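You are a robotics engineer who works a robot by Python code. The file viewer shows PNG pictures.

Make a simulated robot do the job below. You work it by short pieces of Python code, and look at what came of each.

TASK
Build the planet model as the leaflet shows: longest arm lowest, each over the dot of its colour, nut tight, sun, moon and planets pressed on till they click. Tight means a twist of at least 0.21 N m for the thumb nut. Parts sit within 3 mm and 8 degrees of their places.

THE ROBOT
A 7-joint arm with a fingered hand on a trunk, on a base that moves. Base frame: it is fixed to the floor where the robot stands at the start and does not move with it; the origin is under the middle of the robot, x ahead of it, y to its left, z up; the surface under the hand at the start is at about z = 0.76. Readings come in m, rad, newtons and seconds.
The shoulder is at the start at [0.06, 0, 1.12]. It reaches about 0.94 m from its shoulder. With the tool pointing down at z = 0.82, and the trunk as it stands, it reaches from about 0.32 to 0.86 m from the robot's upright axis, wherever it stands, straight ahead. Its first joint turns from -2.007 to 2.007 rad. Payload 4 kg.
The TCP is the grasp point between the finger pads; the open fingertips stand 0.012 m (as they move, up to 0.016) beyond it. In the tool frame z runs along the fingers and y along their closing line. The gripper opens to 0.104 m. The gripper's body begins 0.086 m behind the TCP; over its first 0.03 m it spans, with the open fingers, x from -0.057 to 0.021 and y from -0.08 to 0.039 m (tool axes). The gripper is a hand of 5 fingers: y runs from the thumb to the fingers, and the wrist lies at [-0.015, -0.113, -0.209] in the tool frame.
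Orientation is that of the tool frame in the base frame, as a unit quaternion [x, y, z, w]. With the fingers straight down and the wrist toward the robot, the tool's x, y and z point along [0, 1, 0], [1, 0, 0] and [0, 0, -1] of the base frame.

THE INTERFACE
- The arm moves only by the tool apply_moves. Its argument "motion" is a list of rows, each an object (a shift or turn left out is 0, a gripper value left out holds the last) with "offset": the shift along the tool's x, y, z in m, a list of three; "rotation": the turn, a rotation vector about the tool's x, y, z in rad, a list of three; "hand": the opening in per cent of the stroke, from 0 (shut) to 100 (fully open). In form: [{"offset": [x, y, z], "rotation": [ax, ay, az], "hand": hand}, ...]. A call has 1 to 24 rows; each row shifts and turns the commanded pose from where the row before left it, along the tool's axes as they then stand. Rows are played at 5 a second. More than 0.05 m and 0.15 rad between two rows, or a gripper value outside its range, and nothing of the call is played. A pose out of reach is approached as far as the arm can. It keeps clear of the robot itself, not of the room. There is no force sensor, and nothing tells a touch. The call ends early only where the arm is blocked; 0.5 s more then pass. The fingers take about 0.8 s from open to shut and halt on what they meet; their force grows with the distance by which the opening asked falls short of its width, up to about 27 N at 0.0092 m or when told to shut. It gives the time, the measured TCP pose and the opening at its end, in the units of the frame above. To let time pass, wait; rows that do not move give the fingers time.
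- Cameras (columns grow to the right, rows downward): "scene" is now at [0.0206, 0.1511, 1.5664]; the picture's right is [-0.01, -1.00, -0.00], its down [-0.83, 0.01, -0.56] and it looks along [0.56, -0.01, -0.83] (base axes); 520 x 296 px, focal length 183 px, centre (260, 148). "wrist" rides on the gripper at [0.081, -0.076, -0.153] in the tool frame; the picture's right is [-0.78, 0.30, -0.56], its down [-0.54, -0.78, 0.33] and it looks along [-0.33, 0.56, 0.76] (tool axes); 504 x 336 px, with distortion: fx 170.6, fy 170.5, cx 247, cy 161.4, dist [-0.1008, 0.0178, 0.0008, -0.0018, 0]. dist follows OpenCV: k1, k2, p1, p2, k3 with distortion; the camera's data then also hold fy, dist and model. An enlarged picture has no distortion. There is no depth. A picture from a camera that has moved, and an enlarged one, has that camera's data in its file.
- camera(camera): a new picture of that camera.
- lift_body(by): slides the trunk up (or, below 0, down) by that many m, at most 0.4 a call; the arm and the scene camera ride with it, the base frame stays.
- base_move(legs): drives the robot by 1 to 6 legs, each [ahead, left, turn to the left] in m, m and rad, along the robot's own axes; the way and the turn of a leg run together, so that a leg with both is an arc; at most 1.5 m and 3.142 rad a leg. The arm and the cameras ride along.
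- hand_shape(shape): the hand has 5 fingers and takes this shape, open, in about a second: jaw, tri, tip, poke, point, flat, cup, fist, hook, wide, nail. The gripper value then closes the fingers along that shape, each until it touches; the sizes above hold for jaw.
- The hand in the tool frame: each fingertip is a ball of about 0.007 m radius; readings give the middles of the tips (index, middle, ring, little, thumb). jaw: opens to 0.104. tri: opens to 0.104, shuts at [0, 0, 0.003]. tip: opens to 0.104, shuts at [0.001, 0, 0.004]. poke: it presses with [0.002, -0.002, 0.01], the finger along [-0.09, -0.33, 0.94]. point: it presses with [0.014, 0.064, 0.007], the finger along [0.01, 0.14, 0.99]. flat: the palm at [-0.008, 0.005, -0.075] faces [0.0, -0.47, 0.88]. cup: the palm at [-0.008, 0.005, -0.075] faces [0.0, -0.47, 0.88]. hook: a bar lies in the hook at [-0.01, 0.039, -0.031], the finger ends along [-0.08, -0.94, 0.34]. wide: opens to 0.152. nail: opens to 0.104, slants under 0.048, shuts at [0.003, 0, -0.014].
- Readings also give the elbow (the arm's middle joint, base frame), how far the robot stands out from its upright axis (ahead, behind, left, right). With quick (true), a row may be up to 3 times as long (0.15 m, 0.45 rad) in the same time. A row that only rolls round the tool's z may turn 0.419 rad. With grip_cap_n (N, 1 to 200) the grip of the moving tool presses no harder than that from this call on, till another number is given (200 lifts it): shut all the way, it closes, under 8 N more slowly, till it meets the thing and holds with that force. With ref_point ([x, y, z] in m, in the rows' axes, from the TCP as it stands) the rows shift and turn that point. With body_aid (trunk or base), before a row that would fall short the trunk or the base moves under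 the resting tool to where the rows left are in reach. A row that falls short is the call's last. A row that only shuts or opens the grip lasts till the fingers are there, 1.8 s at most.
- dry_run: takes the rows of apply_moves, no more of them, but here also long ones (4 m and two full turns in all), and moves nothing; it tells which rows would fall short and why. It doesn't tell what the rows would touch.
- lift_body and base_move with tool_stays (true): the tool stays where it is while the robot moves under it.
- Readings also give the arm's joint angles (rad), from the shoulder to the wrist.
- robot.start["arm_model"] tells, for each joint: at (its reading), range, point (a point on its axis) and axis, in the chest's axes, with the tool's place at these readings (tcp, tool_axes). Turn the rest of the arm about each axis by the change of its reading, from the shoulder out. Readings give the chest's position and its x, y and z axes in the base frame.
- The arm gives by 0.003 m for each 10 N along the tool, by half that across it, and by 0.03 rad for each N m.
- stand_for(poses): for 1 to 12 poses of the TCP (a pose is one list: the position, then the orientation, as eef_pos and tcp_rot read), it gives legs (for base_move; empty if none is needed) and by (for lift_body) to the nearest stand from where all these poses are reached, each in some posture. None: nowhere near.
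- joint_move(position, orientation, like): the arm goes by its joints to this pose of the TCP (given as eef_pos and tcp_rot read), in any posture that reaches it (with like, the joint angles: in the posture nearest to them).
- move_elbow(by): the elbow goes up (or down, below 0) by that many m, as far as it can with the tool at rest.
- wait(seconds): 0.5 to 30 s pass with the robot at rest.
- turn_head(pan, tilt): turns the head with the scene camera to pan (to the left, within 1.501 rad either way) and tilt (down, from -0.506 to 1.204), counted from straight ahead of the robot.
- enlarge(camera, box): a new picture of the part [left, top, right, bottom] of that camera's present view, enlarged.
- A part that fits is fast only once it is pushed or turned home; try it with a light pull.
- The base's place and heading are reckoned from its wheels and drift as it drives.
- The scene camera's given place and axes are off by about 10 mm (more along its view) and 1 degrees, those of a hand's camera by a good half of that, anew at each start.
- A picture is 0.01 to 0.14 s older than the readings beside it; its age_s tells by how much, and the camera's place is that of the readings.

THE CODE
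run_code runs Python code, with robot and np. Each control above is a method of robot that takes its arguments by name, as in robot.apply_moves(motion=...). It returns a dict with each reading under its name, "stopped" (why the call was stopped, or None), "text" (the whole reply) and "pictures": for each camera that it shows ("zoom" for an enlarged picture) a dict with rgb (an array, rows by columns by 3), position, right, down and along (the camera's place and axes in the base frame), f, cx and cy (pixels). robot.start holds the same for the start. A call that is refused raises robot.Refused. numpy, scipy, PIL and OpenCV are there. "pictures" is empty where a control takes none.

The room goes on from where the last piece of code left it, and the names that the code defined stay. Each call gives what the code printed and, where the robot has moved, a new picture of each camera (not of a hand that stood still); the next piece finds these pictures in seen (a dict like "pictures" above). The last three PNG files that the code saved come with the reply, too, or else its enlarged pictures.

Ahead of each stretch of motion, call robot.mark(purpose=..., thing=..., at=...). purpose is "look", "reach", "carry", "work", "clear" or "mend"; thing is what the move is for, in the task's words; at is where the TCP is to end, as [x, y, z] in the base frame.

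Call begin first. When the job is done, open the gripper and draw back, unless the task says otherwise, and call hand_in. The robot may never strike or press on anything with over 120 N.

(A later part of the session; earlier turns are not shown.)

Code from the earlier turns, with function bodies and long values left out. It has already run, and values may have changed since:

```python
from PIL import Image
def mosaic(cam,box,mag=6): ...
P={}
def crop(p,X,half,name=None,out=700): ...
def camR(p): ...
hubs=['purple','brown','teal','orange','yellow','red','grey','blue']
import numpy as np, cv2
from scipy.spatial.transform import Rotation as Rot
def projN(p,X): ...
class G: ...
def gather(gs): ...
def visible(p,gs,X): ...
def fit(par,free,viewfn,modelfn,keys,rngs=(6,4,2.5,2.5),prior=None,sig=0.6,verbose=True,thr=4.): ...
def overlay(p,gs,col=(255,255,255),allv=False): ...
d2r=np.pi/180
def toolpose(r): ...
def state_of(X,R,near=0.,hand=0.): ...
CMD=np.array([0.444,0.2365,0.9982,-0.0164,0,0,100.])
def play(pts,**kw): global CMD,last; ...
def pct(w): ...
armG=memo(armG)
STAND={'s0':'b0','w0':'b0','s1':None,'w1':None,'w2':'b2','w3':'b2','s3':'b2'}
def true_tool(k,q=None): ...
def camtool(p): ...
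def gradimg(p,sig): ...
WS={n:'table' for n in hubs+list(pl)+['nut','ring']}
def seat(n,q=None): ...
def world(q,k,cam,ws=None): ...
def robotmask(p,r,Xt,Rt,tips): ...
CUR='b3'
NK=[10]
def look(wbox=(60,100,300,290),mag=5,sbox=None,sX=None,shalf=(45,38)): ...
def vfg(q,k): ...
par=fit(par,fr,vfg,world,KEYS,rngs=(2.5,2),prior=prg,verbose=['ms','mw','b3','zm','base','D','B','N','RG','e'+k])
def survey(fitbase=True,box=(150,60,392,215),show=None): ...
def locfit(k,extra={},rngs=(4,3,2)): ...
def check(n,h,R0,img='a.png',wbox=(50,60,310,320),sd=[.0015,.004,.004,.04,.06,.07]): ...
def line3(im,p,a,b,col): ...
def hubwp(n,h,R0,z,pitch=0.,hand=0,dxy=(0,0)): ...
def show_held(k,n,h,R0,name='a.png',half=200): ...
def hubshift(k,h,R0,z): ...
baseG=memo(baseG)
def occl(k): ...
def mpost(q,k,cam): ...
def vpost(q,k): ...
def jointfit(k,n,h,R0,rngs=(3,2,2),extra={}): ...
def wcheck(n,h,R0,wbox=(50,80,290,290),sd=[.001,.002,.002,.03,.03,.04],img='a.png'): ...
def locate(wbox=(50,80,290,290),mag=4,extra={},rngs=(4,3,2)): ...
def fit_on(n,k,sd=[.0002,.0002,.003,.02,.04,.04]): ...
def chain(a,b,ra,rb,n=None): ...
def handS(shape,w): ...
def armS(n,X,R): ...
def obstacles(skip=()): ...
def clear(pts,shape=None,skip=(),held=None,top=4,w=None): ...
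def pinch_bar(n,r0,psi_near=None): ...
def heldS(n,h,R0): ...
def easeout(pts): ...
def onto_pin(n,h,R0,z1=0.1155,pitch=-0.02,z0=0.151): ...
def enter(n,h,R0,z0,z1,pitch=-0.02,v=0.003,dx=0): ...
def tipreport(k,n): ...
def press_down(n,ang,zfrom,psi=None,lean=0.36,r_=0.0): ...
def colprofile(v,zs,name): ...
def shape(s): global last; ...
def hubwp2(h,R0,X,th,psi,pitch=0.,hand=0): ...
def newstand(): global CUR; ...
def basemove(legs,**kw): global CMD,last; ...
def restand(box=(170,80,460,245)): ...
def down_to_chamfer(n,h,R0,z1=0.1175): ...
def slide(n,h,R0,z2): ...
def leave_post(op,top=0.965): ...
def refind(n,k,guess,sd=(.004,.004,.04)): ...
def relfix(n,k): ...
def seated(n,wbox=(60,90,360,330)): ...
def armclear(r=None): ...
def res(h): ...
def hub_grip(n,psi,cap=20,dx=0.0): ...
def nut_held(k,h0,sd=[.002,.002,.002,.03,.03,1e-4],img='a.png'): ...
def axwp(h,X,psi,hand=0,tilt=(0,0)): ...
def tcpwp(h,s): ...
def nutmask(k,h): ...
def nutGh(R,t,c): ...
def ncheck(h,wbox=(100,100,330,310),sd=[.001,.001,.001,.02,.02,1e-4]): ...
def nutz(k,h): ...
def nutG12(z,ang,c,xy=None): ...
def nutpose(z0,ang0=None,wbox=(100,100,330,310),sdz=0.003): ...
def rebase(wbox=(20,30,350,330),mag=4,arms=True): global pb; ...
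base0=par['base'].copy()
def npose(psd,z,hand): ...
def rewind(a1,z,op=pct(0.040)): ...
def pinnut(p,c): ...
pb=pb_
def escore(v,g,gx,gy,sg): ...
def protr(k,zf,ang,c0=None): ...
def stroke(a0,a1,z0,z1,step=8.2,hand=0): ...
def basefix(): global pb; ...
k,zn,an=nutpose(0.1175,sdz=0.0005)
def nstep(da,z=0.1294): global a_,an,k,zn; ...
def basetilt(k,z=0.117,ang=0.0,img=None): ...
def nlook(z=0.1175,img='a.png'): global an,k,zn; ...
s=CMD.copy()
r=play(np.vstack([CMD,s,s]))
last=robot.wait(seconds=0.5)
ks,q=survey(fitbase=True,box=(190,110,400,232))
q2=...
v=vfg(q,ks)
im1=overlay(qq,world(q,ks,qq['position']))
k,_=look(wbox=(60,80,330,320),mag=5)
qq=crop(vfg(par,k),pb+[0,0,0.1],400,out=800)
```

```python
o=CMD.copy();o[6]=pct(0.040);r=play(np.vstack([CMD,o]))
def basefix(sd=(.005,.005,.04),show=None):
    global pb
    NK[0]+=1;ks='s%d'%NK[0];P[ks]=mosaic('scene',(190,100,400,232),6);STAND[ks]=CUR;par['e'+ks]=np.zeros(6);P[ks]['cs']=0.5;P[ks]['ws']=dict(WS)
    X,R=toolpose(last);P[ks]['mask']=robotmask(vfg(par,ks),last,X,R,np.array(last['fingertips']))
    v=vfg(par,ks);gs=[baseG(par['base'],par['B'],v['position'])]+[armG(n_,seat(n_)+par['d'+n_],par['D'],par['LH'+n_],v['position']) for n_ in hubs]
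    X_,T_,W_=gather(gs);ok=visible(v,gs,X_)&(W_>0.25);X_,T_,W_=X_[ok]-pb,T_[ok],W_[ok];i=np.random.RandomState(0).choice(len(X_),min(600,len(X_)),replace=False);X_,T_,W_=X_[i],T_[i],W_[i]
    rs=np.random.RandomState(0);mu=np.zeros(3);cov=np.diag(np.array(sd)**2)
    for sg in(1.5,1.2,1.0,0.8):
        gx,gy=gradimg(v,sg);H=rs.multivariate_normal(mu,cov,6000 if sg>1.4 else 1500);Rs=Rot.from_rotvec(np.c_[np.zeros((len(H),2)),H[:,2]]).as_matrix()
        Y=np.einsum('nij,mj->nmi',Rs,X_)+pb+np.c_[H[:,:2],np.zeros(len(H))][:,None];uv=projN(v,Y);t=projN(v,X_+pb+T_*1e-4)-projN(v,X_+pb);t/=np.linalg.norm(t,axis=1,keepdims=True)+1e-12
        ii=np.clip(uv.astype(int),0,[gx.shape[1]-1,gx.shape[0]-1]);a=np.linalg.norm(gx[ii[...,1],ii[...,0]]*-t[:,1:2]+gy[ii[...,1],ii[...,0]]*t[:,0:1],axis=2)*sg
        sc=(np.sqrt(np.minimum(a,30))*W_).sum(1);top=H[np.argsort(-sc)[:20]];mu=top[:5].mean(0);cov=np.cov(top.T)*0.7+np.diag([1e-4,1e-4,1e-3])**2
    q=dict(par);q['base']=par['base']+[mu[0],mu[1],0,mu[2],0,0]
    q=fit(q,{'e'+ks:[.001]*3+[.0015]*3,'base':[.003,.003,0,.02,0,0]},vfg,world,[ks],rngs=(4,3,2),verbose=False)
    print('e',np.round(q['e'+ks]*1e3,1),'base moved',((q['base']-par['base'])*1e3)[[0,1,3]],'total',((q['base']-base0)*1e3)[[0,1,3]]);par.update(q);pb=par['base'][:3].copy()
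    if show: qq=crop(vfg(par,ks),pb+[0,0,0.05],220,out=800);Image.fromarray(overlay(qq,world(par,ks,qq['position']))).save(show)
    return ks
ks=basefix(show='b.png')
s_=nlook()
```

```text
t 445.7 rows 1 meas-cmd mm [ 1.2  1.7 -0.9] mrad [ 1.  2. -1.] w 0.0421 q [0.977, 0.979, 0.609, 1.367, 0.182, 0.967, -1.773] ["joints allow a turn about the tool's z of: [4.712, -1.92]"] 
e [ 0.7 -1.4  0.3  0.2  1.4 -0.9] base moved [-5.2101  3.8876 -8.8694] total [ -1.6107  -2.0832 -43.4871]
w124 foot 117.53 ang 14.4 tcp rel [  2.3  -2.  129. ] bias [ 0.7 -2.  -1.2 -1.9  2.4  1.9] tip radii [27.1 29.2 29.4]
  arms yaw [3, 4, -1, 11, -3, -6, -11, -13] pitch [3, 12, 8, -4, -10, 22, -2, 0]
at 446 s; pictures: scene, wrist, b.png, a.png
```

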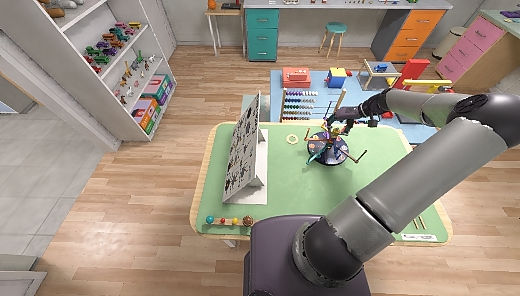

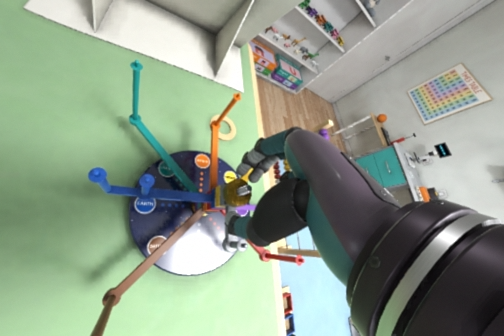

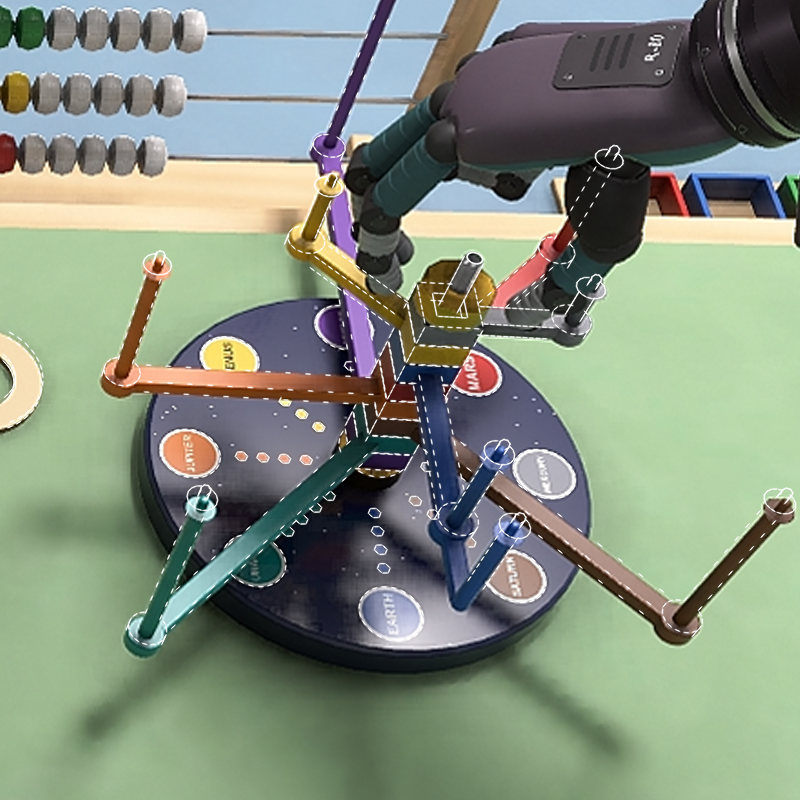

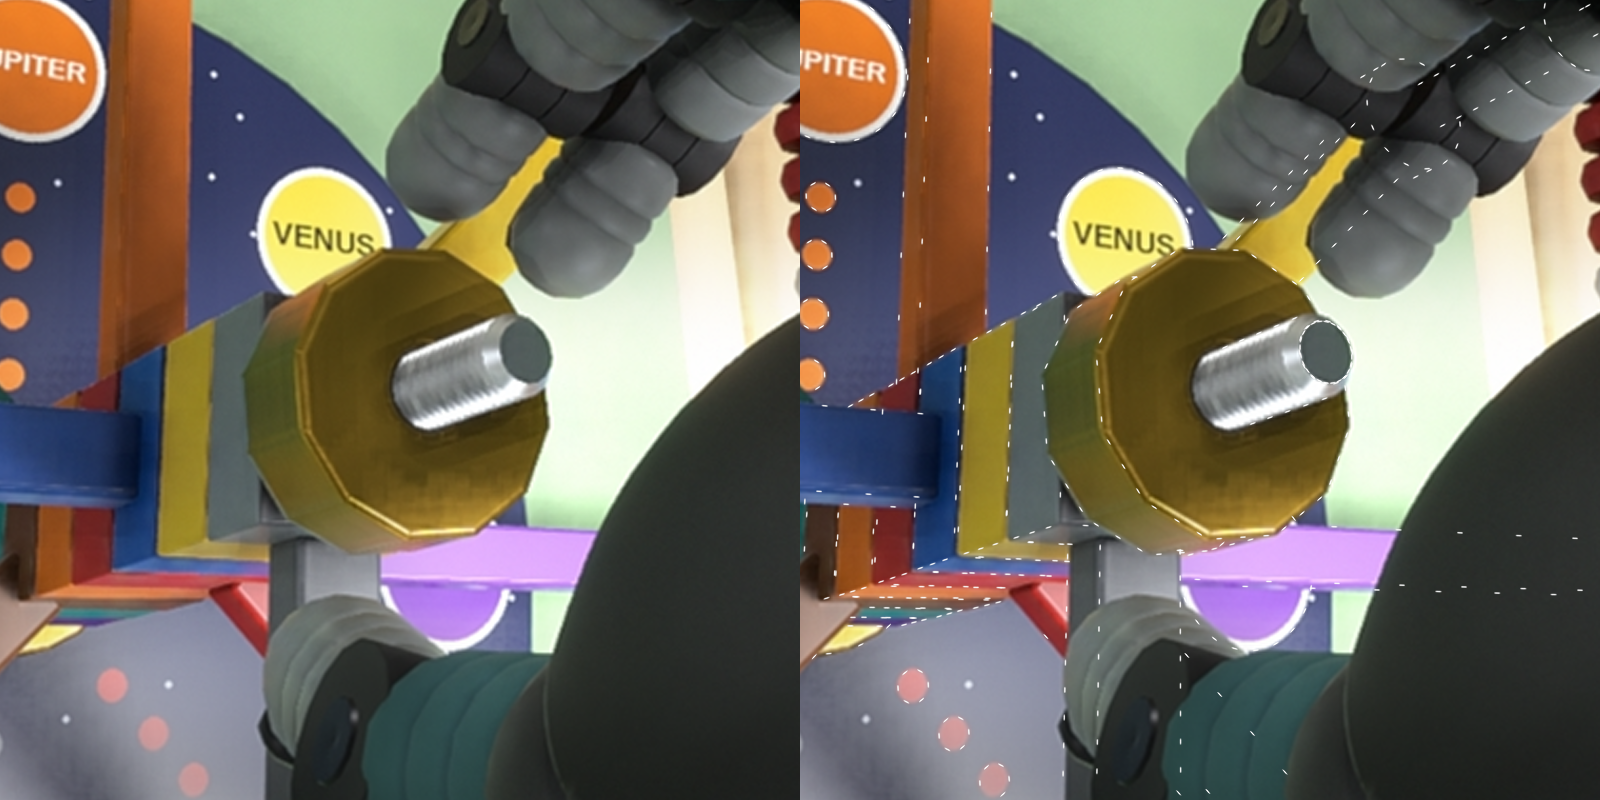

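```python
s=CMD.copy();s[:2]+=[-0.0021,0.0017];s[2]+=0.0003
play(np.vstack([CMD,s]));s_=nlook()
X,R=true_tool(k);off=(X-pb)[:2]
if np.linalg.norm(off)>0.0016:
    s=CMD.copy();s[:2]-=off*0.7;play(np.vstack([CMD,s]));s_=nlook()
g=CMD.copy();g[6]=0;r=play(np.vstack([CMD,g]),grip_cap_n=20);print(r['fingertips'])
last=robot.wait(seconds=1.0);print(last['gripper_width'],last['fingertips'])
s_=nlook()
```

```text
t 446.3 rows 1 meas-cmd mm [-1.2  1.1 -1.2] mrad [ 1.  2. -1.] w 0.0421 q [0.981, 0.974, 0.611, 1.377, 0.183, 0.962, -1.773] ["joints allow a turn about the tool's z of: [4.887, -1.92]"] 
w125 foot 117.59 ang 14.5 tcp rel [  0.5  -0.9 129.1] bias [ 1.  -2.7 -1.5 -2.2  2.2  2.3] tip radii [27.7 28.2 28.4]
  arms yaw [2, 4, -1, 11, -3, -7, -5, -13] pitch [3, 12, 8, -4, -10, 22, 0, 0]
t 447.7 rows 1 meas-cmd mm [-0.9  1.3 -1.5] mrad [ 1.  2. -1.] w 0.0221 q [0.981, 0.974, 0.611, 1.377, 0.183, 0.962, -1.775] ["joints allow a turn about the tool's z of: [4.887, -1.92]"] 
[[0.0086, 0.0172, 0.0035], [-0.0086, 0.0152, 0.0037], [-0.0242, -0.0071, -0.0584], [-0.0354, -0.0076, -0.0651], [-0.0004, -0.0204, 0.0022]]
0.0195 [[0.0088, 0.0161, 0.0041], [-0.0094, 0.0141, 0.0041], [-0.0248, -0.0047, -0.0653], [-0.0363, -0.0052, -0.0695], [-0.0001, -0.02, 0.0032]]
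w126 foot 117.63 ang 13.3 tcp rel [  1.9  -0.4 129.2] bias [ 2.4 -2.2 -1.4  2.1  2.6  2.8] tip radii [18.1 18.5 19.5]
  arms yaw [5, 4, 0, 10, 0, -3, -3, 2] pitch [2, 16, 7, -4, -11, 14, -2, 0]
at 451 s; pictures: scene, wrist, a.png
```

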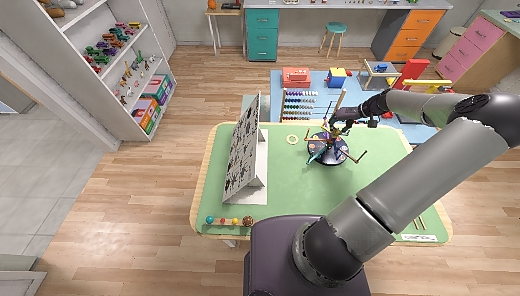

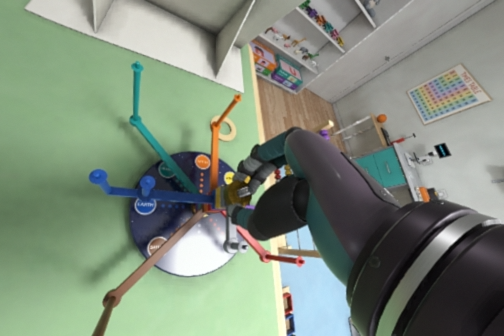

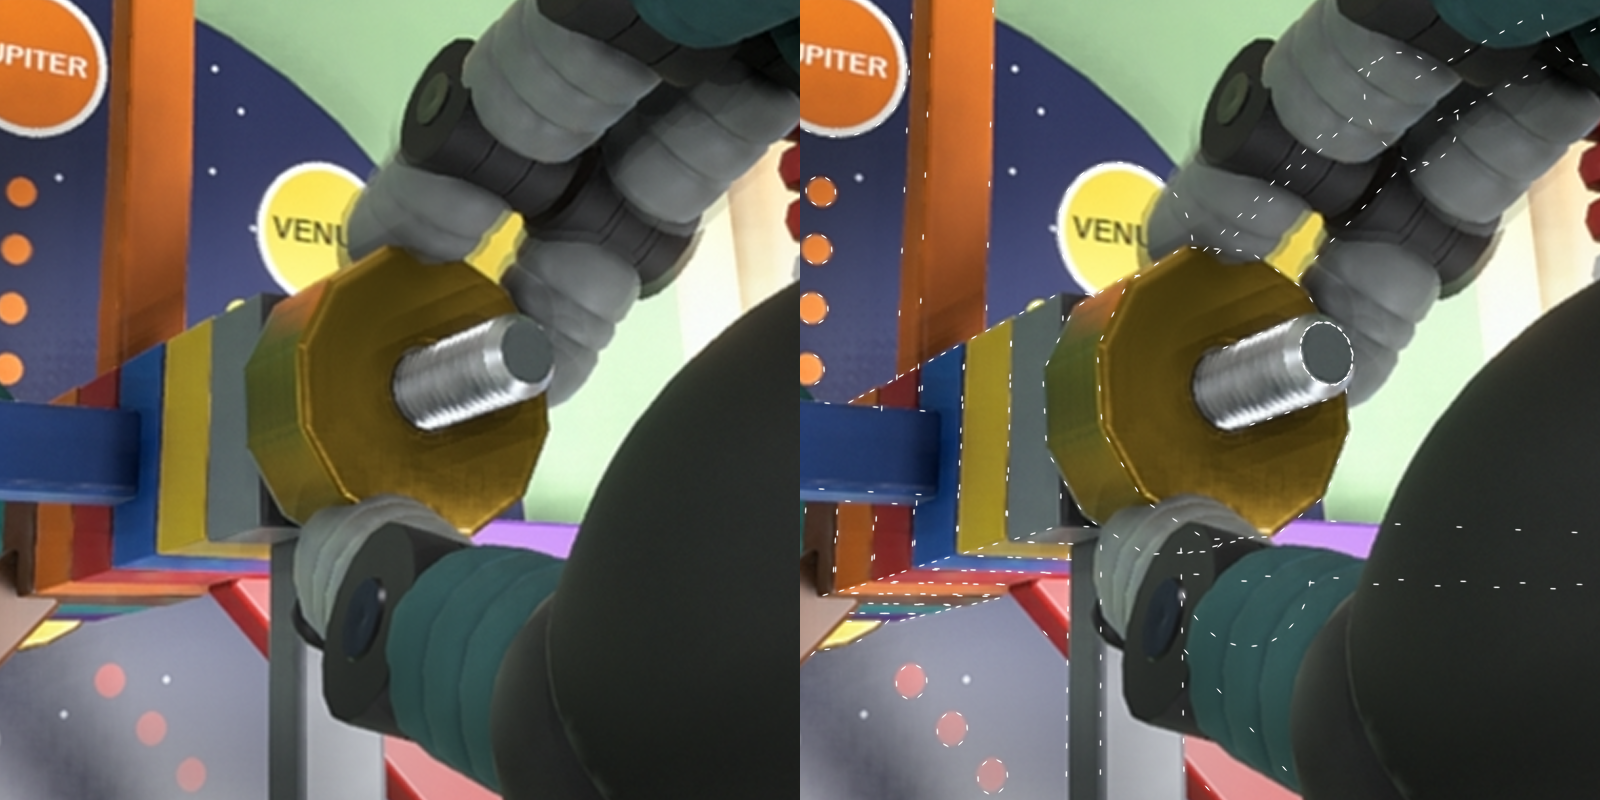

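```python
def twist(da,dz=0,dxy=(0,0)):
    a0=an;s=CMD.copy();s[3]+=da*d2r;s[2]+=dz;s[:2]+=dxy;m=int(np.ceil(abs(da)/7.5))
    r=play(np.linspace(CMD,s,m+1));print(r['fingertips'][:2],r['fingertips'][4])
    s_=nlook();t=(np.degrees(an-a0)+22)%30-22;yaw=(s_-CMD)[3];print('   nut turned %.1f of %.1f deg; hand yaw against base %.1f mrad'%(t,da,yaw*1e3));return t,yaw
for i in range(2): t,yaw=twist(-14)
```

```text
t 451.7 rows 2 meas-cmd mm [-0.4  0.2 -1.7] mrad [1. 3. 1.] w 0.0159 q [1.009, 0.911, 0.597, 1.497, 0.265, 0.768, -1.649] ["joints allow a turn about the tool's z of: [4.538, -2.094]"] 
[[0.0088, 0.0148, 0.0037], [-0.009, 0.0121, 0.0043]] [-0.0003, -0.0182, 0.002]
w127 foot 117.76 ang 1.0 tcp rel [  1.4  -0.6 129.2] bias [ 1.9 -2.4 -1.3  0.6  1.6  1.1] tip radii [17.  16.3 17.8]
  arms yaw [-1, 5, -2, 11, -2, -7, -18, 0] pitch [1, 5, 3, -3, -10, 7, -3, 3]
   nut turned -12.3 of -14.0 deg; hand yaw against base 0.6 mrad
t 452.7 rows 2 meas-cmd mm [-0.6 -1.1 -1.2] mrad [-2. -2.  1.] w 0.0142 q [1.014, 0.846, 0.576, 1.613, 0.346, 0.565, -1.517] ["joints allow a turn about the tool's z of: [4.363, -2.443]"] 
[[0.0097, 0.0135, 0.0038], [-0.0089, 0.0108, 0.0027]] [0.0004, -0.016, 0.0021]
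w128 foot 118.67 ang 13.8 tcp rel [  1.   -2.9 130.7] bias [ 1.5 -4.7  0.1  4.3 -0.5  2. ] tip radii [14.3 15.5 17. ]
  arms yaw [1, 11, 0, 5, 21, 12, 16, -2] pitch [0, 2, 2, 5, -2, -15, 4, -1]
   nut turned -17.2 of -14.0 deg; hand yaw against base 4.3 mrad
at 457 s; pictures: scene, wrist, a.png
```

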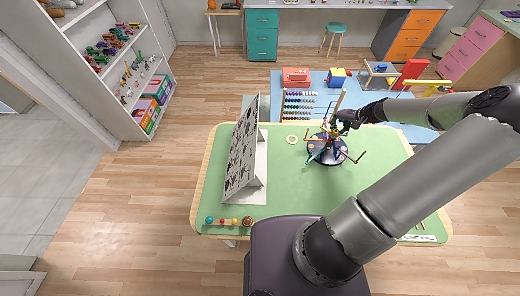

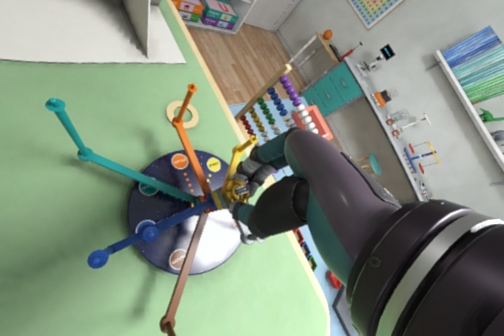

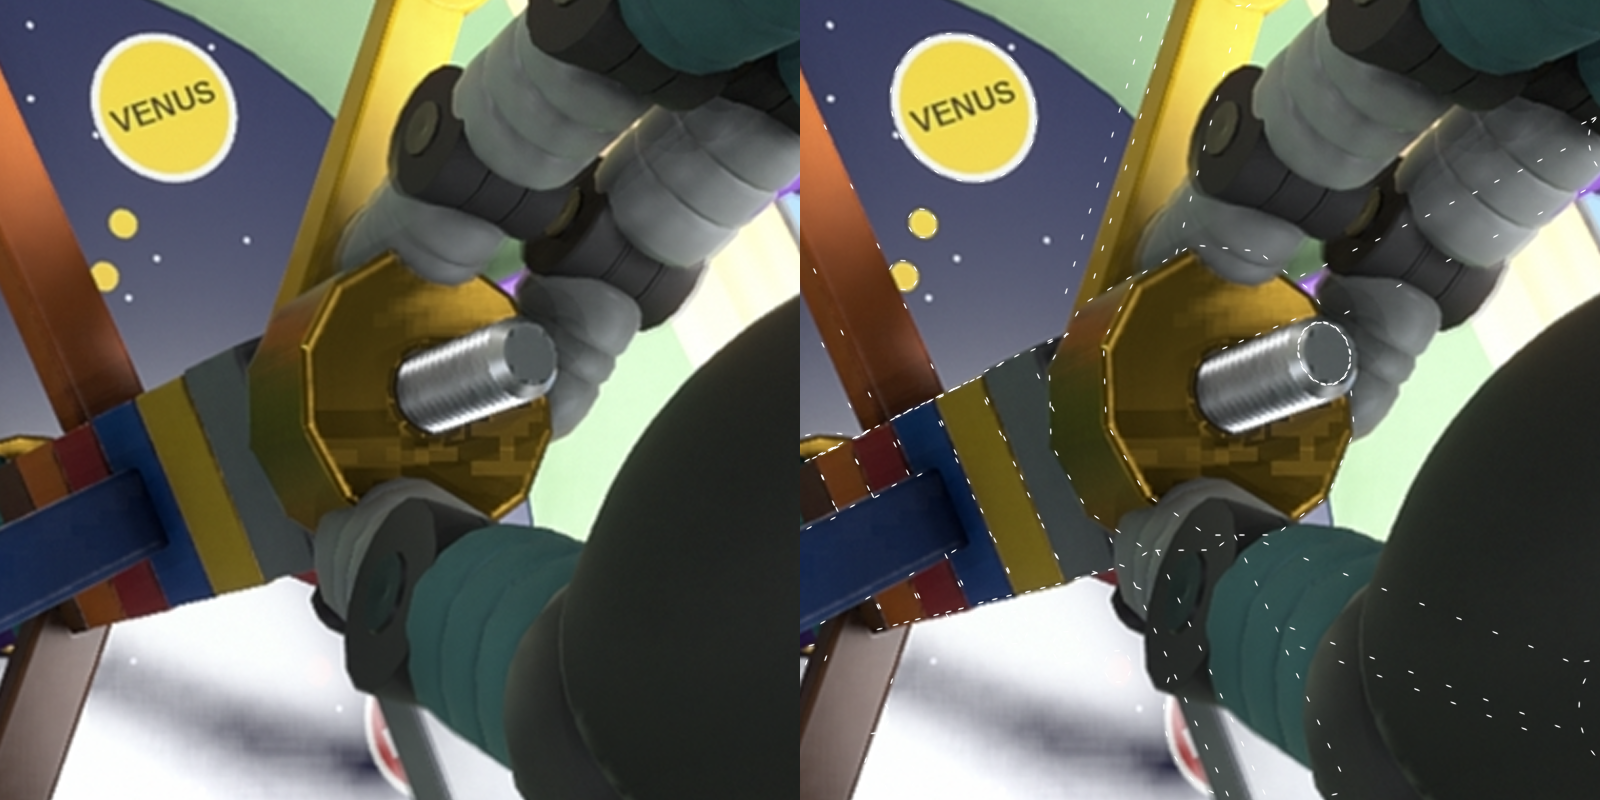

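```python
def twistc(da):
    X,R=true_tool(k);off=(X-pb);dxy=np.clip(-0.4*off[:2],-.001,.001);dz=np.clip(0.5*(0.1290-off[2]),-.0007,.0007)
    return twist(da,dz,dxy)
for i in range(5):
    t,yaw=twistc(-20)
    if t>-11 or yaw>0.035: break
```

```text
t 460.9 rows 3 meas-cmd mm [-1.9 -1.4 -0.3] mrad [-4. -2.  4.] w 0.0036 q [0.969, 0.763, 0.525, 1.754, 0.466, 0.293, -1.306] ["joints allow a turn about the tool's z of: [4.014, -2.793]"] 
[[0.0084, 0.0142, 0.0052], [-0.01, 0.0008, 0.0014]] [0.0018, -0.015, 0.0028]
w129 foot 119.83 ang 27.4 tcp rel [ -3.   -5.3 126.6] bias [ -2.1  -8.1  -3.3 -11.7   8.8 -11.8] tip radii [10.8 15.  19.3]
  arms yaw [-8, -3, 0, -5, -15, 0, -3, -1] pitch [-5, 0, -2, 0, 5, 7, -6, 1]
   nut turned -16.4 of -20.0 deg; hand yaw against base -11.7 mrad
t 462.1 rows 3 meas-cmd mm [-1.8 -2.2 -2.4] mrad [-1. -3.  3.] w 0.004 q [0.784, 0.675, 0.358, 1.845, 0.597, 0.077, -1.037] ["joints allow a turn about the tool's z of: [3.665, -3.142]"] 
[[0.0123, 0.0113, 0.0049], [-0.0099, 0.001, 0.0004]] [-0.0022, -0.0157, 0.0035]
w130 foot 115.07 ang 5.5 tcp rel [  0.8   0.6 128.3] bias [  0.7  -3.2  -2.3 -18.7 -16.4  -0.1] tip radii [17.7  9.4 15.1]
  arms yaw [-7, -12, -11, 0, -4, -14, 13, 3] pitch [4, 1, 2, -9, 4, 3, -2, 1]
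   nut turned -21.9 of -20.0 deg; hand yaw against base -18.7 mrad
t 463.5 rows 3 meas-cmd mm [-2.7  0.9 -2.1] mrad [-1.  3.  2.] w 0.0029 q [0.377, 0.621, -0.038, 1.892, 0.806, -0.017, -0.75] ["joints allow a turn about the tool's z of: [3.316, -3.491]"] 
[[0.0087, 0.0135, 0.0065], [-0.0078, -0.001, -0.0005]] [0.0017, -0.0159, 0.003]
w131 foot 118.58 ang 17.6 tcp rel [ -0.6   3.1 132.4] bias [-0.3 -0.4  1.5  3.1  8.   4.3] tip radii [16.1  6.  18.4]
  arms yaw [1, 3, 0, -14, 1, 10, -18, -4] pitch [-8, 0, 0, 4, 0, -2, 0, 0]
   nut turned -18.0 of -20.0 deg; hand yaw against base 3.1 mrad
t 464.7 rows 3 meas-cmd mm [-1.2  4.2 -1.8] mrad [-3.  7.  9.] w 0.0008 q [-0.276, 0.792, -0.761, 1.864, 1.021, 0.173, -0.33] ["joints allow a turn about the tool's z of: [2.967, -3.84]"] 
[[0.0126, 0.0107, 0.0041], [-0.0112, -0.0057, -0.0015]] [-0.0049, -0.0143, 0.0027]
w132 foot 116.64 ang 4.9 tcp rel [ -0.2   7.1 132. ] bias [ -0.2   4.5   1.8 -11.6  -3.6  10.2] tip radii [17.9 12.9 19.7]
  arms yaw [-9, -9, 3, -10, -17, -2, 3, -1] pitch [-5, 0, -1, 5, 5, 0, -2, 0]
   nut turned -12.7 of -20.0 deg; hand yaw against base -11.6 mrad
t 466.0 rows 3 meas-cmd mm [-1.7  1.  -0.6] mrad [-3. -1.  6.] w 0.0001 q [-0.559, 1.107, -1.166, 1.791, 0.991, 0.482, 0.246] ["joints allow a turn about the tool's z of: [2.618, -4.189]"] 
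[[0.0065, 0.0056, 0.0047], [-0.0086, -0.0036, -0.001]] [0.002, -0.002, -0.0001]
w133 foot 115.77 ang 6.2 tcp rel [ -2.7   7.6 126.7] bias [-2.8  6.1 -2.9  3.5  2.8  2.4] tip radii [ 7.4 14.2 10.4]
  arms yaw [12, -4, 0, 11, 3, 10, 13, -1] pitch [1, 0, 0, 0, 0, -1, 1, 0]
   nut turned 1.3 of -20.0 deg; hand yaw against base 3.5 mrad
at 466 s; pictures: scene, wrist, a.png
```

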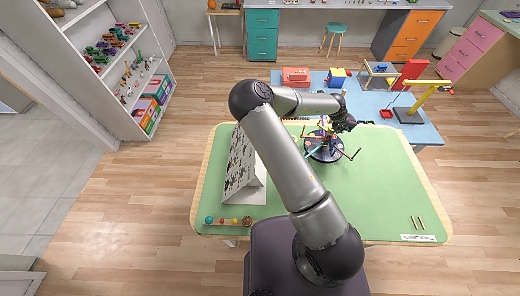

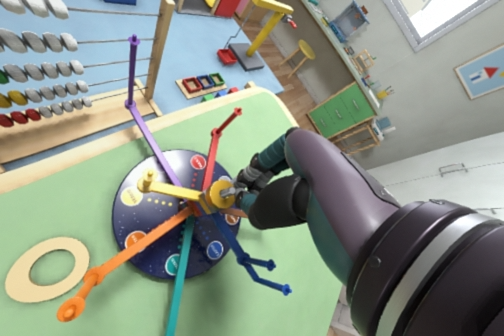

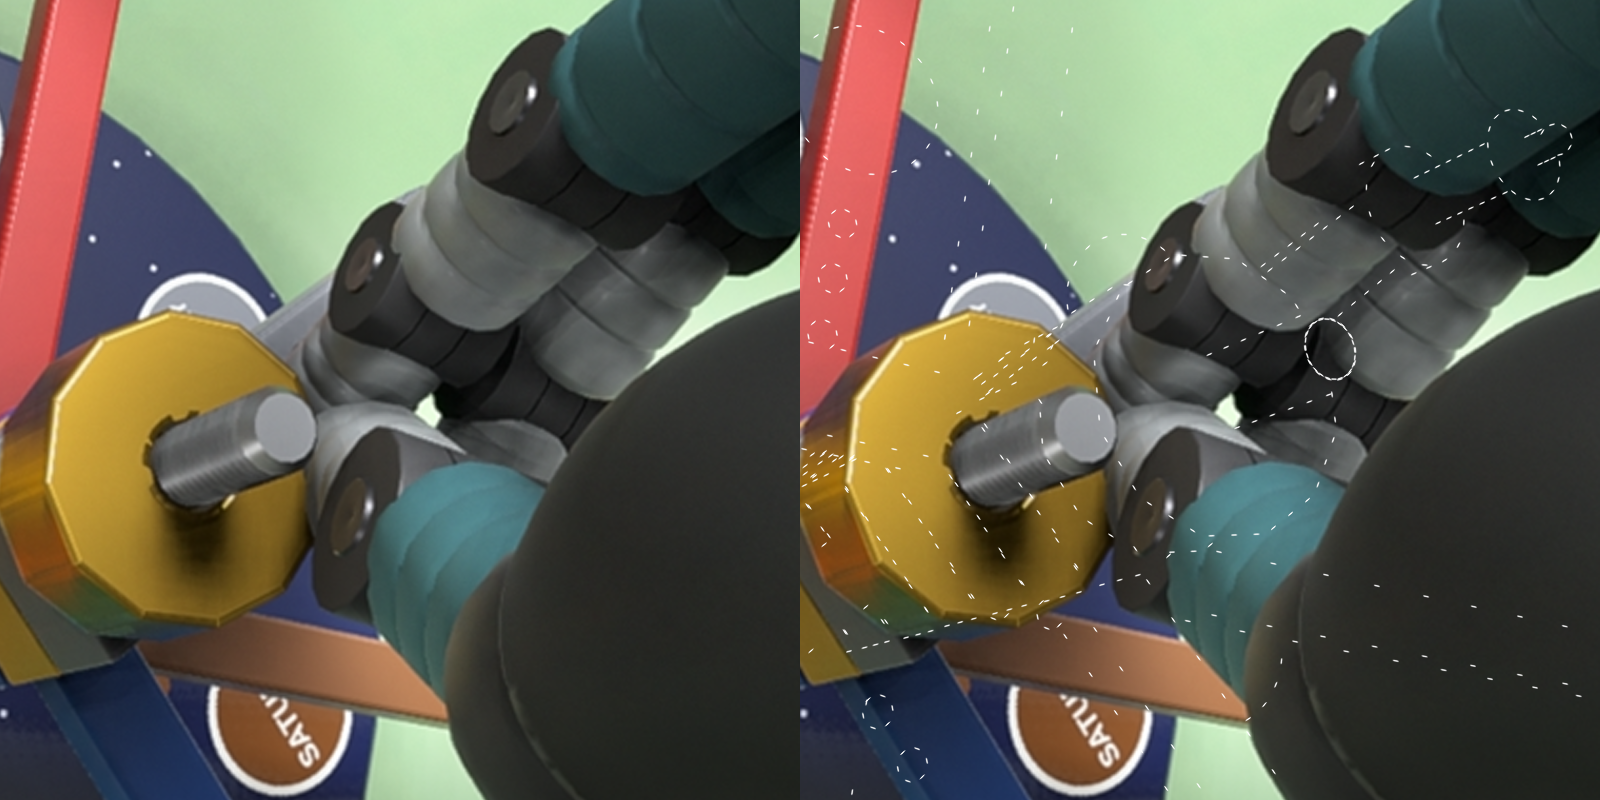

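```python
par['base'][:2]+=[0.008,0.012];pb=par['base'][:3].copy()
ks=basefix(sd=(.008,.008,.06),show='b.png')
q2=fit(par,{'base':[.004,.004,.002,.03,.02,.02]},vfg,lambda q,kk,c:[baseG(q['base'],q['B'],c)],[ks],rngs=(6,3,2),verbose=False);print((q2['base']-base0)*1e3)
ims=[]
for kk in('w129','w130','w131','w132'):
    qq=crop(camtool(P[kk]),np.array([0.005,0,0.005]),200,out=450);ims.append(qq['rgb'])
Image.fromarray(np.hstack(ims)).save('a.png')
```

```text
e [-0.6 -0.5 -0.5 -2.2 -0.4 -0.1] base moved [  2.8041   9.5392 -27.2493] total [  9.1934  19.456  -70.7364]
[  9.5092  19.4095  -0.2007 -74.5969  -2.9085   3.2354]
at 466 s; pictures: b.png, a.png
```

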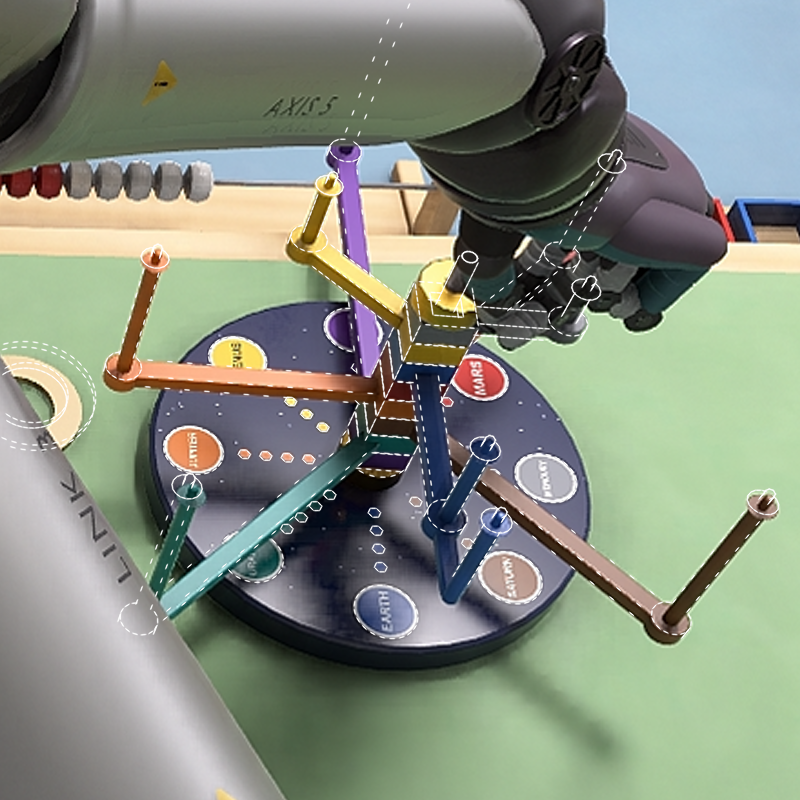

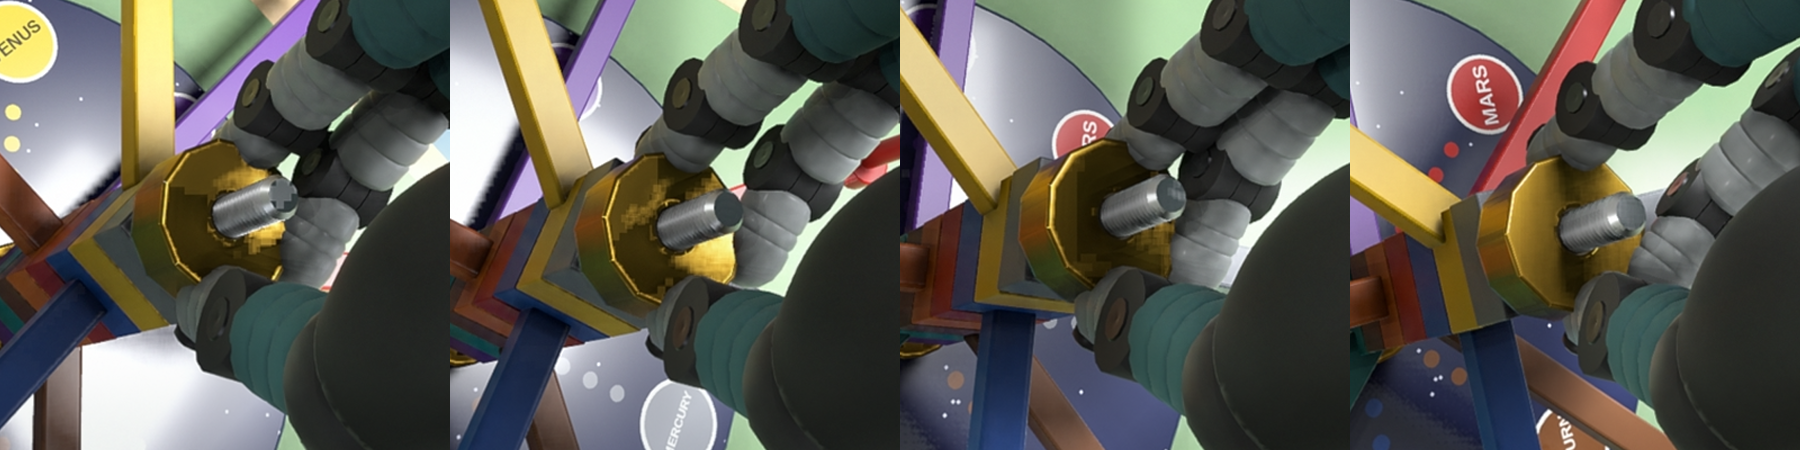

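```python
def nfit(k,guess,sd=(.003,.003,.02),img=False):
    "fit base x,y,yaw and the nut angle in a wrist view; returns a par copy"
    q=dict(par);q['e'+k]=np.zeros(6);q['base']=np.array(guess,float);v=vfg(q,k);c0=q['base'][:3].copy()
    gs=[baseG(q['base'],q['B'],v['position'])]+[armG(n_,seat(n_,q),q['D'],q['LH'+n_],v['position']) for n_ in hubs]
    X_,T_,W_=gather(gs);ok=visible(v,gs,X_)&(W_>0.25);X_,T_,W_=X_[ok]-c0,T_[ok],W_[ok];rs=np.random.RandomState(0);i=rs.choice(len(X_),min(500,len(X_)),replace=False);X_,T_,W_=X_[i],T_[i],W_[i]
    mu=np.zeros(4);cov=np.diag(np.array([sd[0],sd[1],0.001,sd[2]])**2)
    for sg in(3,2.5,2,1.5,1.5):
        gx,gy=gradimg(v,sg);H=rs.multivariate_normal(mu,cov,6000 if sg>2.9 else 1200);Rs=Rot.from_rotvec(np.c_[np.zeros((len(H),2)),H[:,3]]).as_matrix()
        Y=np.einsum('nij,mj->nmi',Rs,X_)+c0+H[:,None,:3];uv=projN(v,Y);t=projN(v,X_+c0+T_*1e-4)-projN(v,X_+c0);t/=np.linalg.norm(t,axis=1,keepdims=True)+1e-12
        ii=np.clip(uv.astype(int),0,[gx.shape[1]-1,gx.shape[0]-1]);a=np.linalg.norm(gx[ii[...,1],ii[...,0]]*-t[:,1:2]+gy[ii[...,1],ii[...,0]]*t[:,0:1],axis=2)*sg
        sc=(np.sqrt(np.minimum(a,30))*W_).sum(1);top=H[np.argsort(-sc)[:20]];mu=top[:5].mean(0);cov=np.cov(top.T)*0.7+np.diag([1e-4,1e-4,1e-4,1e-3])**2
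    q['base']=q['base']+[mu[0],mu[1],0,mu[3],0,0];q['e'+k]=np.r_[camR(v).T@[0,0,-mu[2]],0,0,0];c0=q['base'][:3].copy()
    v=vfg(q,k);gx,gy=gradimg(v,1.5);o=[]
    def md(q,kk,c):
        g=G(np.eye(3),c0+[0,0,0.1472],c);g.circ([0,0,0],0.0029,24,3.0)
        return [baseG(q['base'],q['B'],c),nutG12(q['nz'][0],q['nz'][1],c,c0[:2]),g]+[armG(n_,seat(n_,q)+q['d'+n_],q['D'],q['LH'+n_],c) for n_ in hubs]
    q['nz']=np.array([0.1173,0.0]);fr={'d'+n_:[.0002,.0002,.0003,.02,.005,.01] for n_ in hubs}
    q=fit(q,{'e'+k:0.02,**fr},vfg,lambda q,kk,c:[g for i,g in enumerate(md(q,kk,c)) if i!=1],[k],rngs=(5,3,2),verbose=False,thr=3)
    v=vfg(q,k)
    for ang in np.arange(0,30,1.0)*d2r:
        for z_ in np.arange(0.116,0.1186,0.0003):
            g=nutG12(z_,ang,v['position'],c0[:2]);X_,T_,W_=gather([g]);ok=visible(v,[g],X_)
            uv=projN(v,X_[ok]);t=projN(v,X_[ok]+T_[ok]*1e-4)-uv;t/=np.linalg.norm(t,axis=1,keepdims=True);i=uv.astype(int)
            o.append((np.sqrt(np.minimum(30,1.5*np.linalg.norm(gx[i[:,1],i[:,0]]*-t[:,1:2]+gy[i[:,1],i[:,0]]*t[:,0:1],axis=1))).sum(),z_,ang))
    q['nz']=np.array(max(o)[1:])
    q=fit(q,{'e'+k:0.02,'nz':[.002,.1],**fr},vfg,md,[k],rngs=(3,2),verbose=False,thr=3)
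    X,R=true_tool(k,q);s=state_of(X,R,P[k]['cmd'][3]);zn,an=q['nz'];c=R.T@(c0+[0,0,zn+.009]-X);t=P[k]['tips']
    q['rel']=(np.degrees(an-q['base'][3]))%30;q['hyaw']=np.degrees(s[3]-q['base'][3]);q['c']=c;q['off']=X-c0
    print(k,'psi cmd %.1f, hand-base %.1f | foot %.2f nut-base %.1f'%(np.degrees(P[k]['cmd'][3]),q['hyaw'],zn*1e3,q['rel']),'nut in tool',np.round(c*1e3,1),'radii',np.round(np.linalg.norm(t[[0,1,4],:2]-c[:2],axis=1)*1e3,1),'arm yaw',[int(q['d'+n_][3]*1e3) for n_ in ['purple','teal','brown','orange','red','blue','yellow','grey']])
    qq=crop(v,c0+[0,0,0.12],230,out=450);q['img']=overlay(qq,md(q,k,qq['position']))
    return q
bE=par['base'].copy();ims=[]
g_=base0+np.array([-0.0016,-0.002,0,-0.0435,0,0])
for kk in('w126','w127','w128','w129','w130','w131','w132'):
    q=nfit(kk,g_,sd=(.005,.005,.02));g_=q['base'].copy();ims.append(q['img'])
q=nfit('w133',bE);ims.append(q['img'])
Image.fromarray(np.vstack([np.hstack(ims[:4]),np.hstack(ims[4:])])).save('a.png')
```

```text
w126 psi cmd 61.0, hand-base 67.0 | foot 117.62 nut-base 18.9 nut in tool [ 1.8 -0.5  2.6] radii [18.  18.4 19.6] arm yaw [5, 4, 0, 9, 1, -5, -5, 3]
w127 psi cmd 47.0, hand-base 52.9 | foot 117.79 nut-base 4.7 nut in tool [ 1.4 -0.4  2.7] radii [16.9 16.3 17.9] arm yaw [-2, 5, -3, 11, -1, -8, -18, 2]
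w128 psi cmd 33.0, hand-base 39.4 | foot 117.75 nut-base 25.7 nut in tool [3.  0.5 2.6] radii [14.6 15.8 16.7] arm yaw [10, 6, -9, 6, 0, -7, -14, -7]
w129 psi cmd 13.0, hand-base 19.7 | foot 117.80 nut-base 29.1 nut in tool [6.7 0.  2.4] radii [14.3 16.7 15.8] arm yaw [-1, 9, -1, 12, -4, -6, -2, -3]
w130 psi cmd -7.0, hand-base 0.0 | foot 118.04 nut-base 19.2 nut in tool [ 6.8 -2.7  2.2] radii [15.1 17.1 15.8] arm yaw [-1, 13, 0, 7, -8, -1, 5, -8]
w131 psi cmd -27.0, hand-base -19.3 | foot 117.87 nut-base 22.2 nut in tool [ 8.8 -1.1  2.7] radii [14.6 16.6 16.4] arm yaw [0, 4, 1, 3, -4, -3, -3, -11]
w132 psi cmd -47.0, hand-base -39.4 | foot 117.80 nut-base 20.6 nut in tool [ 6.3 -3.1  2.1] radii [15.2 17.7 15.8] arm yaw [0, 0, 2, 8, 5, 0, 4, 17]
w133 psi cmd -67.0, hand-base -59.7 | foot 117.87 nut-base 5.4 nut in tool [ 19.1 -10.3   2.3] radii [20.3 28.5 19. ] arm yaw [1, 14, 6, 3, 12, 2, 18, 9]
at 466 s; pictures: a.png
```

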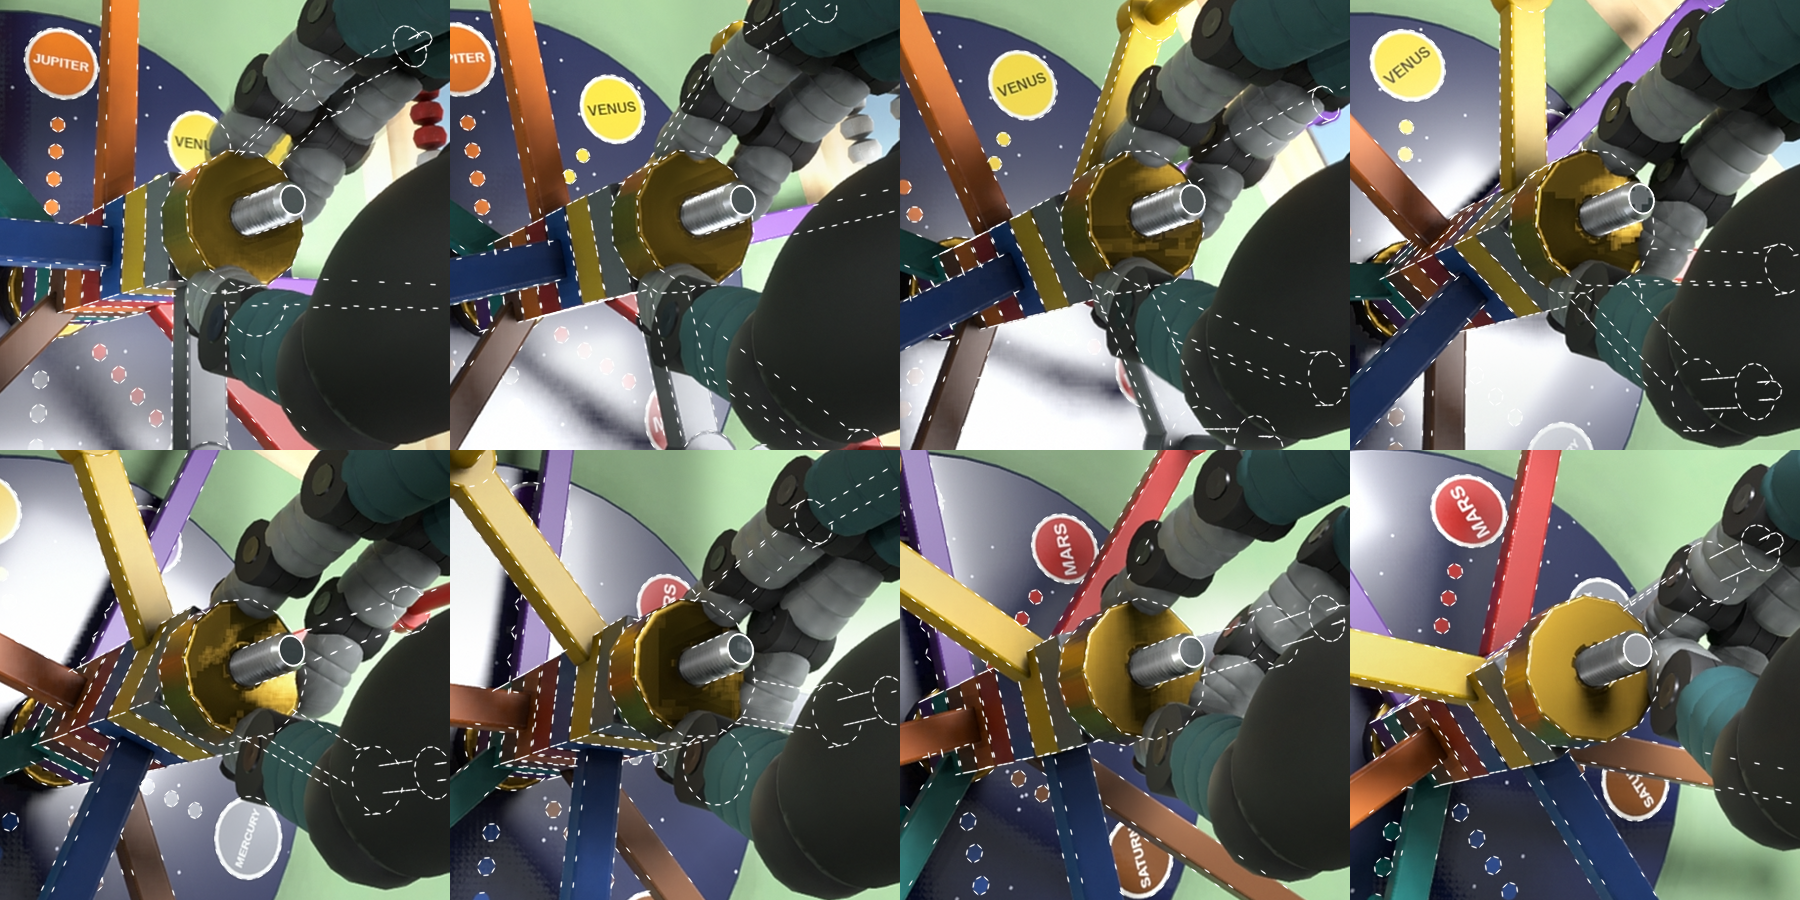

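```python
gl={'w88':[0,0,0],'w89':[0,0,0],'w90':[.4,-4,-16],'w93':[.4,-4,-16],'w94':[.4,-4,-16],'w95':[.4,-4,-16],'w96':[.4,-4,-16],'w97':[1,-4,-18],'w98':[3.7,-3,-26],'w100':[3.7,-3,-26],'w103':[3.7,-3,-26],'w104':[3.7,-3,-26],'w105':[3.7,-3,-26],'w106':[3.7,-3,-26],'w107':[3.7,-3,-26],'w108':[3.7,-4,-28],'w109':[3.7,-5,-28],'w110':[3.7,-5,-30],'w111':[3.7,-6,-32],'w114':[3.6,-6,-34],'w115':[3.6,-6,-34],'w116':[2,-5,-34],'w117':[2,-4,-34],'w119':[1,-4,-36],'w124':[-1.6,-2,-43]}
for kk,g in gl.items():
    try: q=nfit(kk,base0+np.array([g[0],g[1],0,g[2],0,0])*1e-3,sd=(.002,.002,.01))
    except Exception as e: print(kk,e)
```

```text
w88 psi cmd 140.5, hand-base 143.5 | foot 118.16 nut-base 27.8 nut in tool [-2.8  1.2  7.4] radii [26.2 24.9 26.9] arm yaw [-2, 8, 4, 1, 8, 0, 13, 11]
w89 psi cmd 20.0, hand-base 23.5 | foot 118.91 nut-base 16.4 nut in tool [-1.1  1.6  0.6] radii [17.3 16.8 18.2] arm yaw [5, 5, -10, 3, -2, -8, 0, -7]
w90 psi cmd -200.0, hand-base -195.8 | foot 118.63 nut-base 21.6 nut in tool [ 6.6 -2.9 -1.7] radii [14.8 19.6 15. ] arm yaw [-5, 0, 0, -2, 0, 4, -2, -3]
w93 psi cmd -200.0, hand-base -196.0 | foot 119.10 nut-base 8.2 nut in tool [ 4.5 -3.1 -3.1] radii [30.4 33.2 26.7] arm yaw [-5, 0, 5, 5, 0, 1, -2, 14]
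w94 psi cmd 130.0, hand-base 133.9 | foot 119.01 nut-base 4.2 nut in tool [ 2.4 -0.8  2.3] radii [28.5 30.2 26.9] arm yaw [-6, 8, 8, 3, 2, 0, 1, 0]
w95 psi cmd 130.0, hand-base 133.9 | foot 118.93 nut-base 4.4 nut in tool [ 0.8 -0.7  2.4] radii [19.4 17.9 20.1] arm yaw [-8, 8, 8, -8, 3, 0, -11, 0]
w96 psi cmd 90.0, hand-base 94.3 | foot 118.80 nut-base 20.8 nut in tool [ 0.9 -1.2  2.8] radii [15.9 15.1 17.6] arm yaw [-9, 3, -1, 0, -4, 0, -15, -3]
w97 psi cmd -60.0, hand-base -55.3 | foot 118.83 nut-base 20.4 nut in tool [ 4.  -1.4  0.8] radii [14.5 15.  17.6] arm yaw [0, 6, -7, -2, -4, 0, -8, -2]
w98 psi cmd -190.0, hand-base -184.9 | foot 118.40 nut-base 17.4 nut in tool [-1.7 -2.   2.6] radii [22.7 17.  17.2] arm yaw [0, 0, 1, 13, -2, 0, -1, -8]
w100 psi cmd 130.0, hand-base 134.6 | foot 118.12 nut-base 10.0 nut in tool [-1.9  2.5  2.7] radii [25.7 25.1 30.7] arm yaw [3, 6, 0, 1, 6, -1, 0, -13]
w103 psi cmd -50.0, hand-base -45.4 | foot 118.52 nut-base 24.6 nut in tool [-2.2  0.5  2.7] radii [19.  18.7 20. ] arm yaw [0, -6, -5, 1, -5, -5, 3, -31]
w104 psi cmd -62.0, hand-base -57.2 | foot 118.25 nut-base 27.5 nut in tool [-1.4  0.7  3.3] radii [18.4 17.2 19. ] arm yaw [-3, -8, -10, 1, -14, -2, 4, -18]
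w105 psi cmd -74.0, hand-base -69.3 | foot 118.11 nut-base 19.3 nut in tool [-1.1  0.4  4.1] radii [18.5 17.6 20.1] arm yaw [-1, -8, -8, 0, -10, -1, 2, -24]
w106 psi cmd -74.0, hand-base -69.5 | foot 117.80 nut-base 19.5 nut in tool [0.8 1.3 3.8] radii [15.3 15.9 16.4] arm yaw [-3, -5, -5, -2, -5, 0, -10, 3]
w107 psi cmd -86.0, hand-base -81.4 | foot 118.00 nut-base 7.4 nut in tool [1.5 1.3 3. ] radii [14.9 15.5 16.4] arm yaw [1, -7, -1, 2, -7, 4, -7, -6]
w108 psi cmd -110.5, hand-base -105.8 | foot 117.28 nut-base 16.8 nut in tool [1.8 0.7 4.1] radii [15.3 15.8 16.2] arm yaw [2, 0, 3, 1, -8, -4, -5, -13]
w109 psi cmd -135.0, hand-base -130.0 | foot 117.32 nut-base 25.2 nut in tool [1.9 0.6 4. ] radii [15.3 16.  15.9] arm yaw [2, 3, 0, 2, -7, -2, -2, -6]
w110 psi cmd -159.5, hand-base -154.5 | foot 117.21 nut-base 26.3 nut in tool [2.1 0.9 4.2] radii [15.1 16.2 16.9] arm yaw [-1, 4, 1, 5, -2, -5, 0, 3]
w111 psi cmd -184.0, hand-base -178.7 | foot 117.32 nut-base 16.6 nut in tool [2.1 0.2 4.7] radii [15.  16.7 17. ] arm yaw [1, 1, -1, 5, 1, 0, -7, -10]
w114 psi cmd 130.0, hand-base 135.0 | foot 117.74 nut-base 6.2 nut in tool [ 3.  -1.7  3.3] radii [29.6 30.8 27.1] arm yaw [1, 6, 3, 5, -2, -1, -5, -6]
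w115 psi cmd 130.0, hand-base 135.1 | foot 117.95 nut-base 2.5 nut in tool [2.  0.7 2.5] radii [17.6 17.2 18.8] arm yaw [1, 5, 3, 0, -5, -2, 2, -1]
w116 psi cmd 89.0, hand-base 94.4 | foot 117.39 nut-base 11.9 nut in tool [3.4 1.2 3.7] radii [14.9 16.7 17.7] arm yaw [0, -1, 0, 0, 0, -12, -37, -7]
w117 psi cmd 75.0, hand-base 80.5 | foot 118.11 nut-base 8.9 nut in tool [3.7 1.  2.8] radii [15.  17.  16.5] arm yaw [0, 2, 0, 4, 3, -6, -27, -28]
w119 psi cmd 61.0, hand-base 66.7 | foot 117.72 nut-base 21.7 nut in tool [4.  0.6 2.5] radii [15.2 17.3 15.4] arm yaw [5, 6, 2, 11, 2, -6, -6, -23]
w124 psi cmd 61.0, hand-base 66.8 | foot 117.55 nut-base 19.9 nut in tool [2.9 0.6 2.6] radii [27.1 29.1 29.5] arm yaw [3, 6, -2, 11, -2, -6, -14, -11]
at 466 s; pictures: none, as the robot has not moved
```

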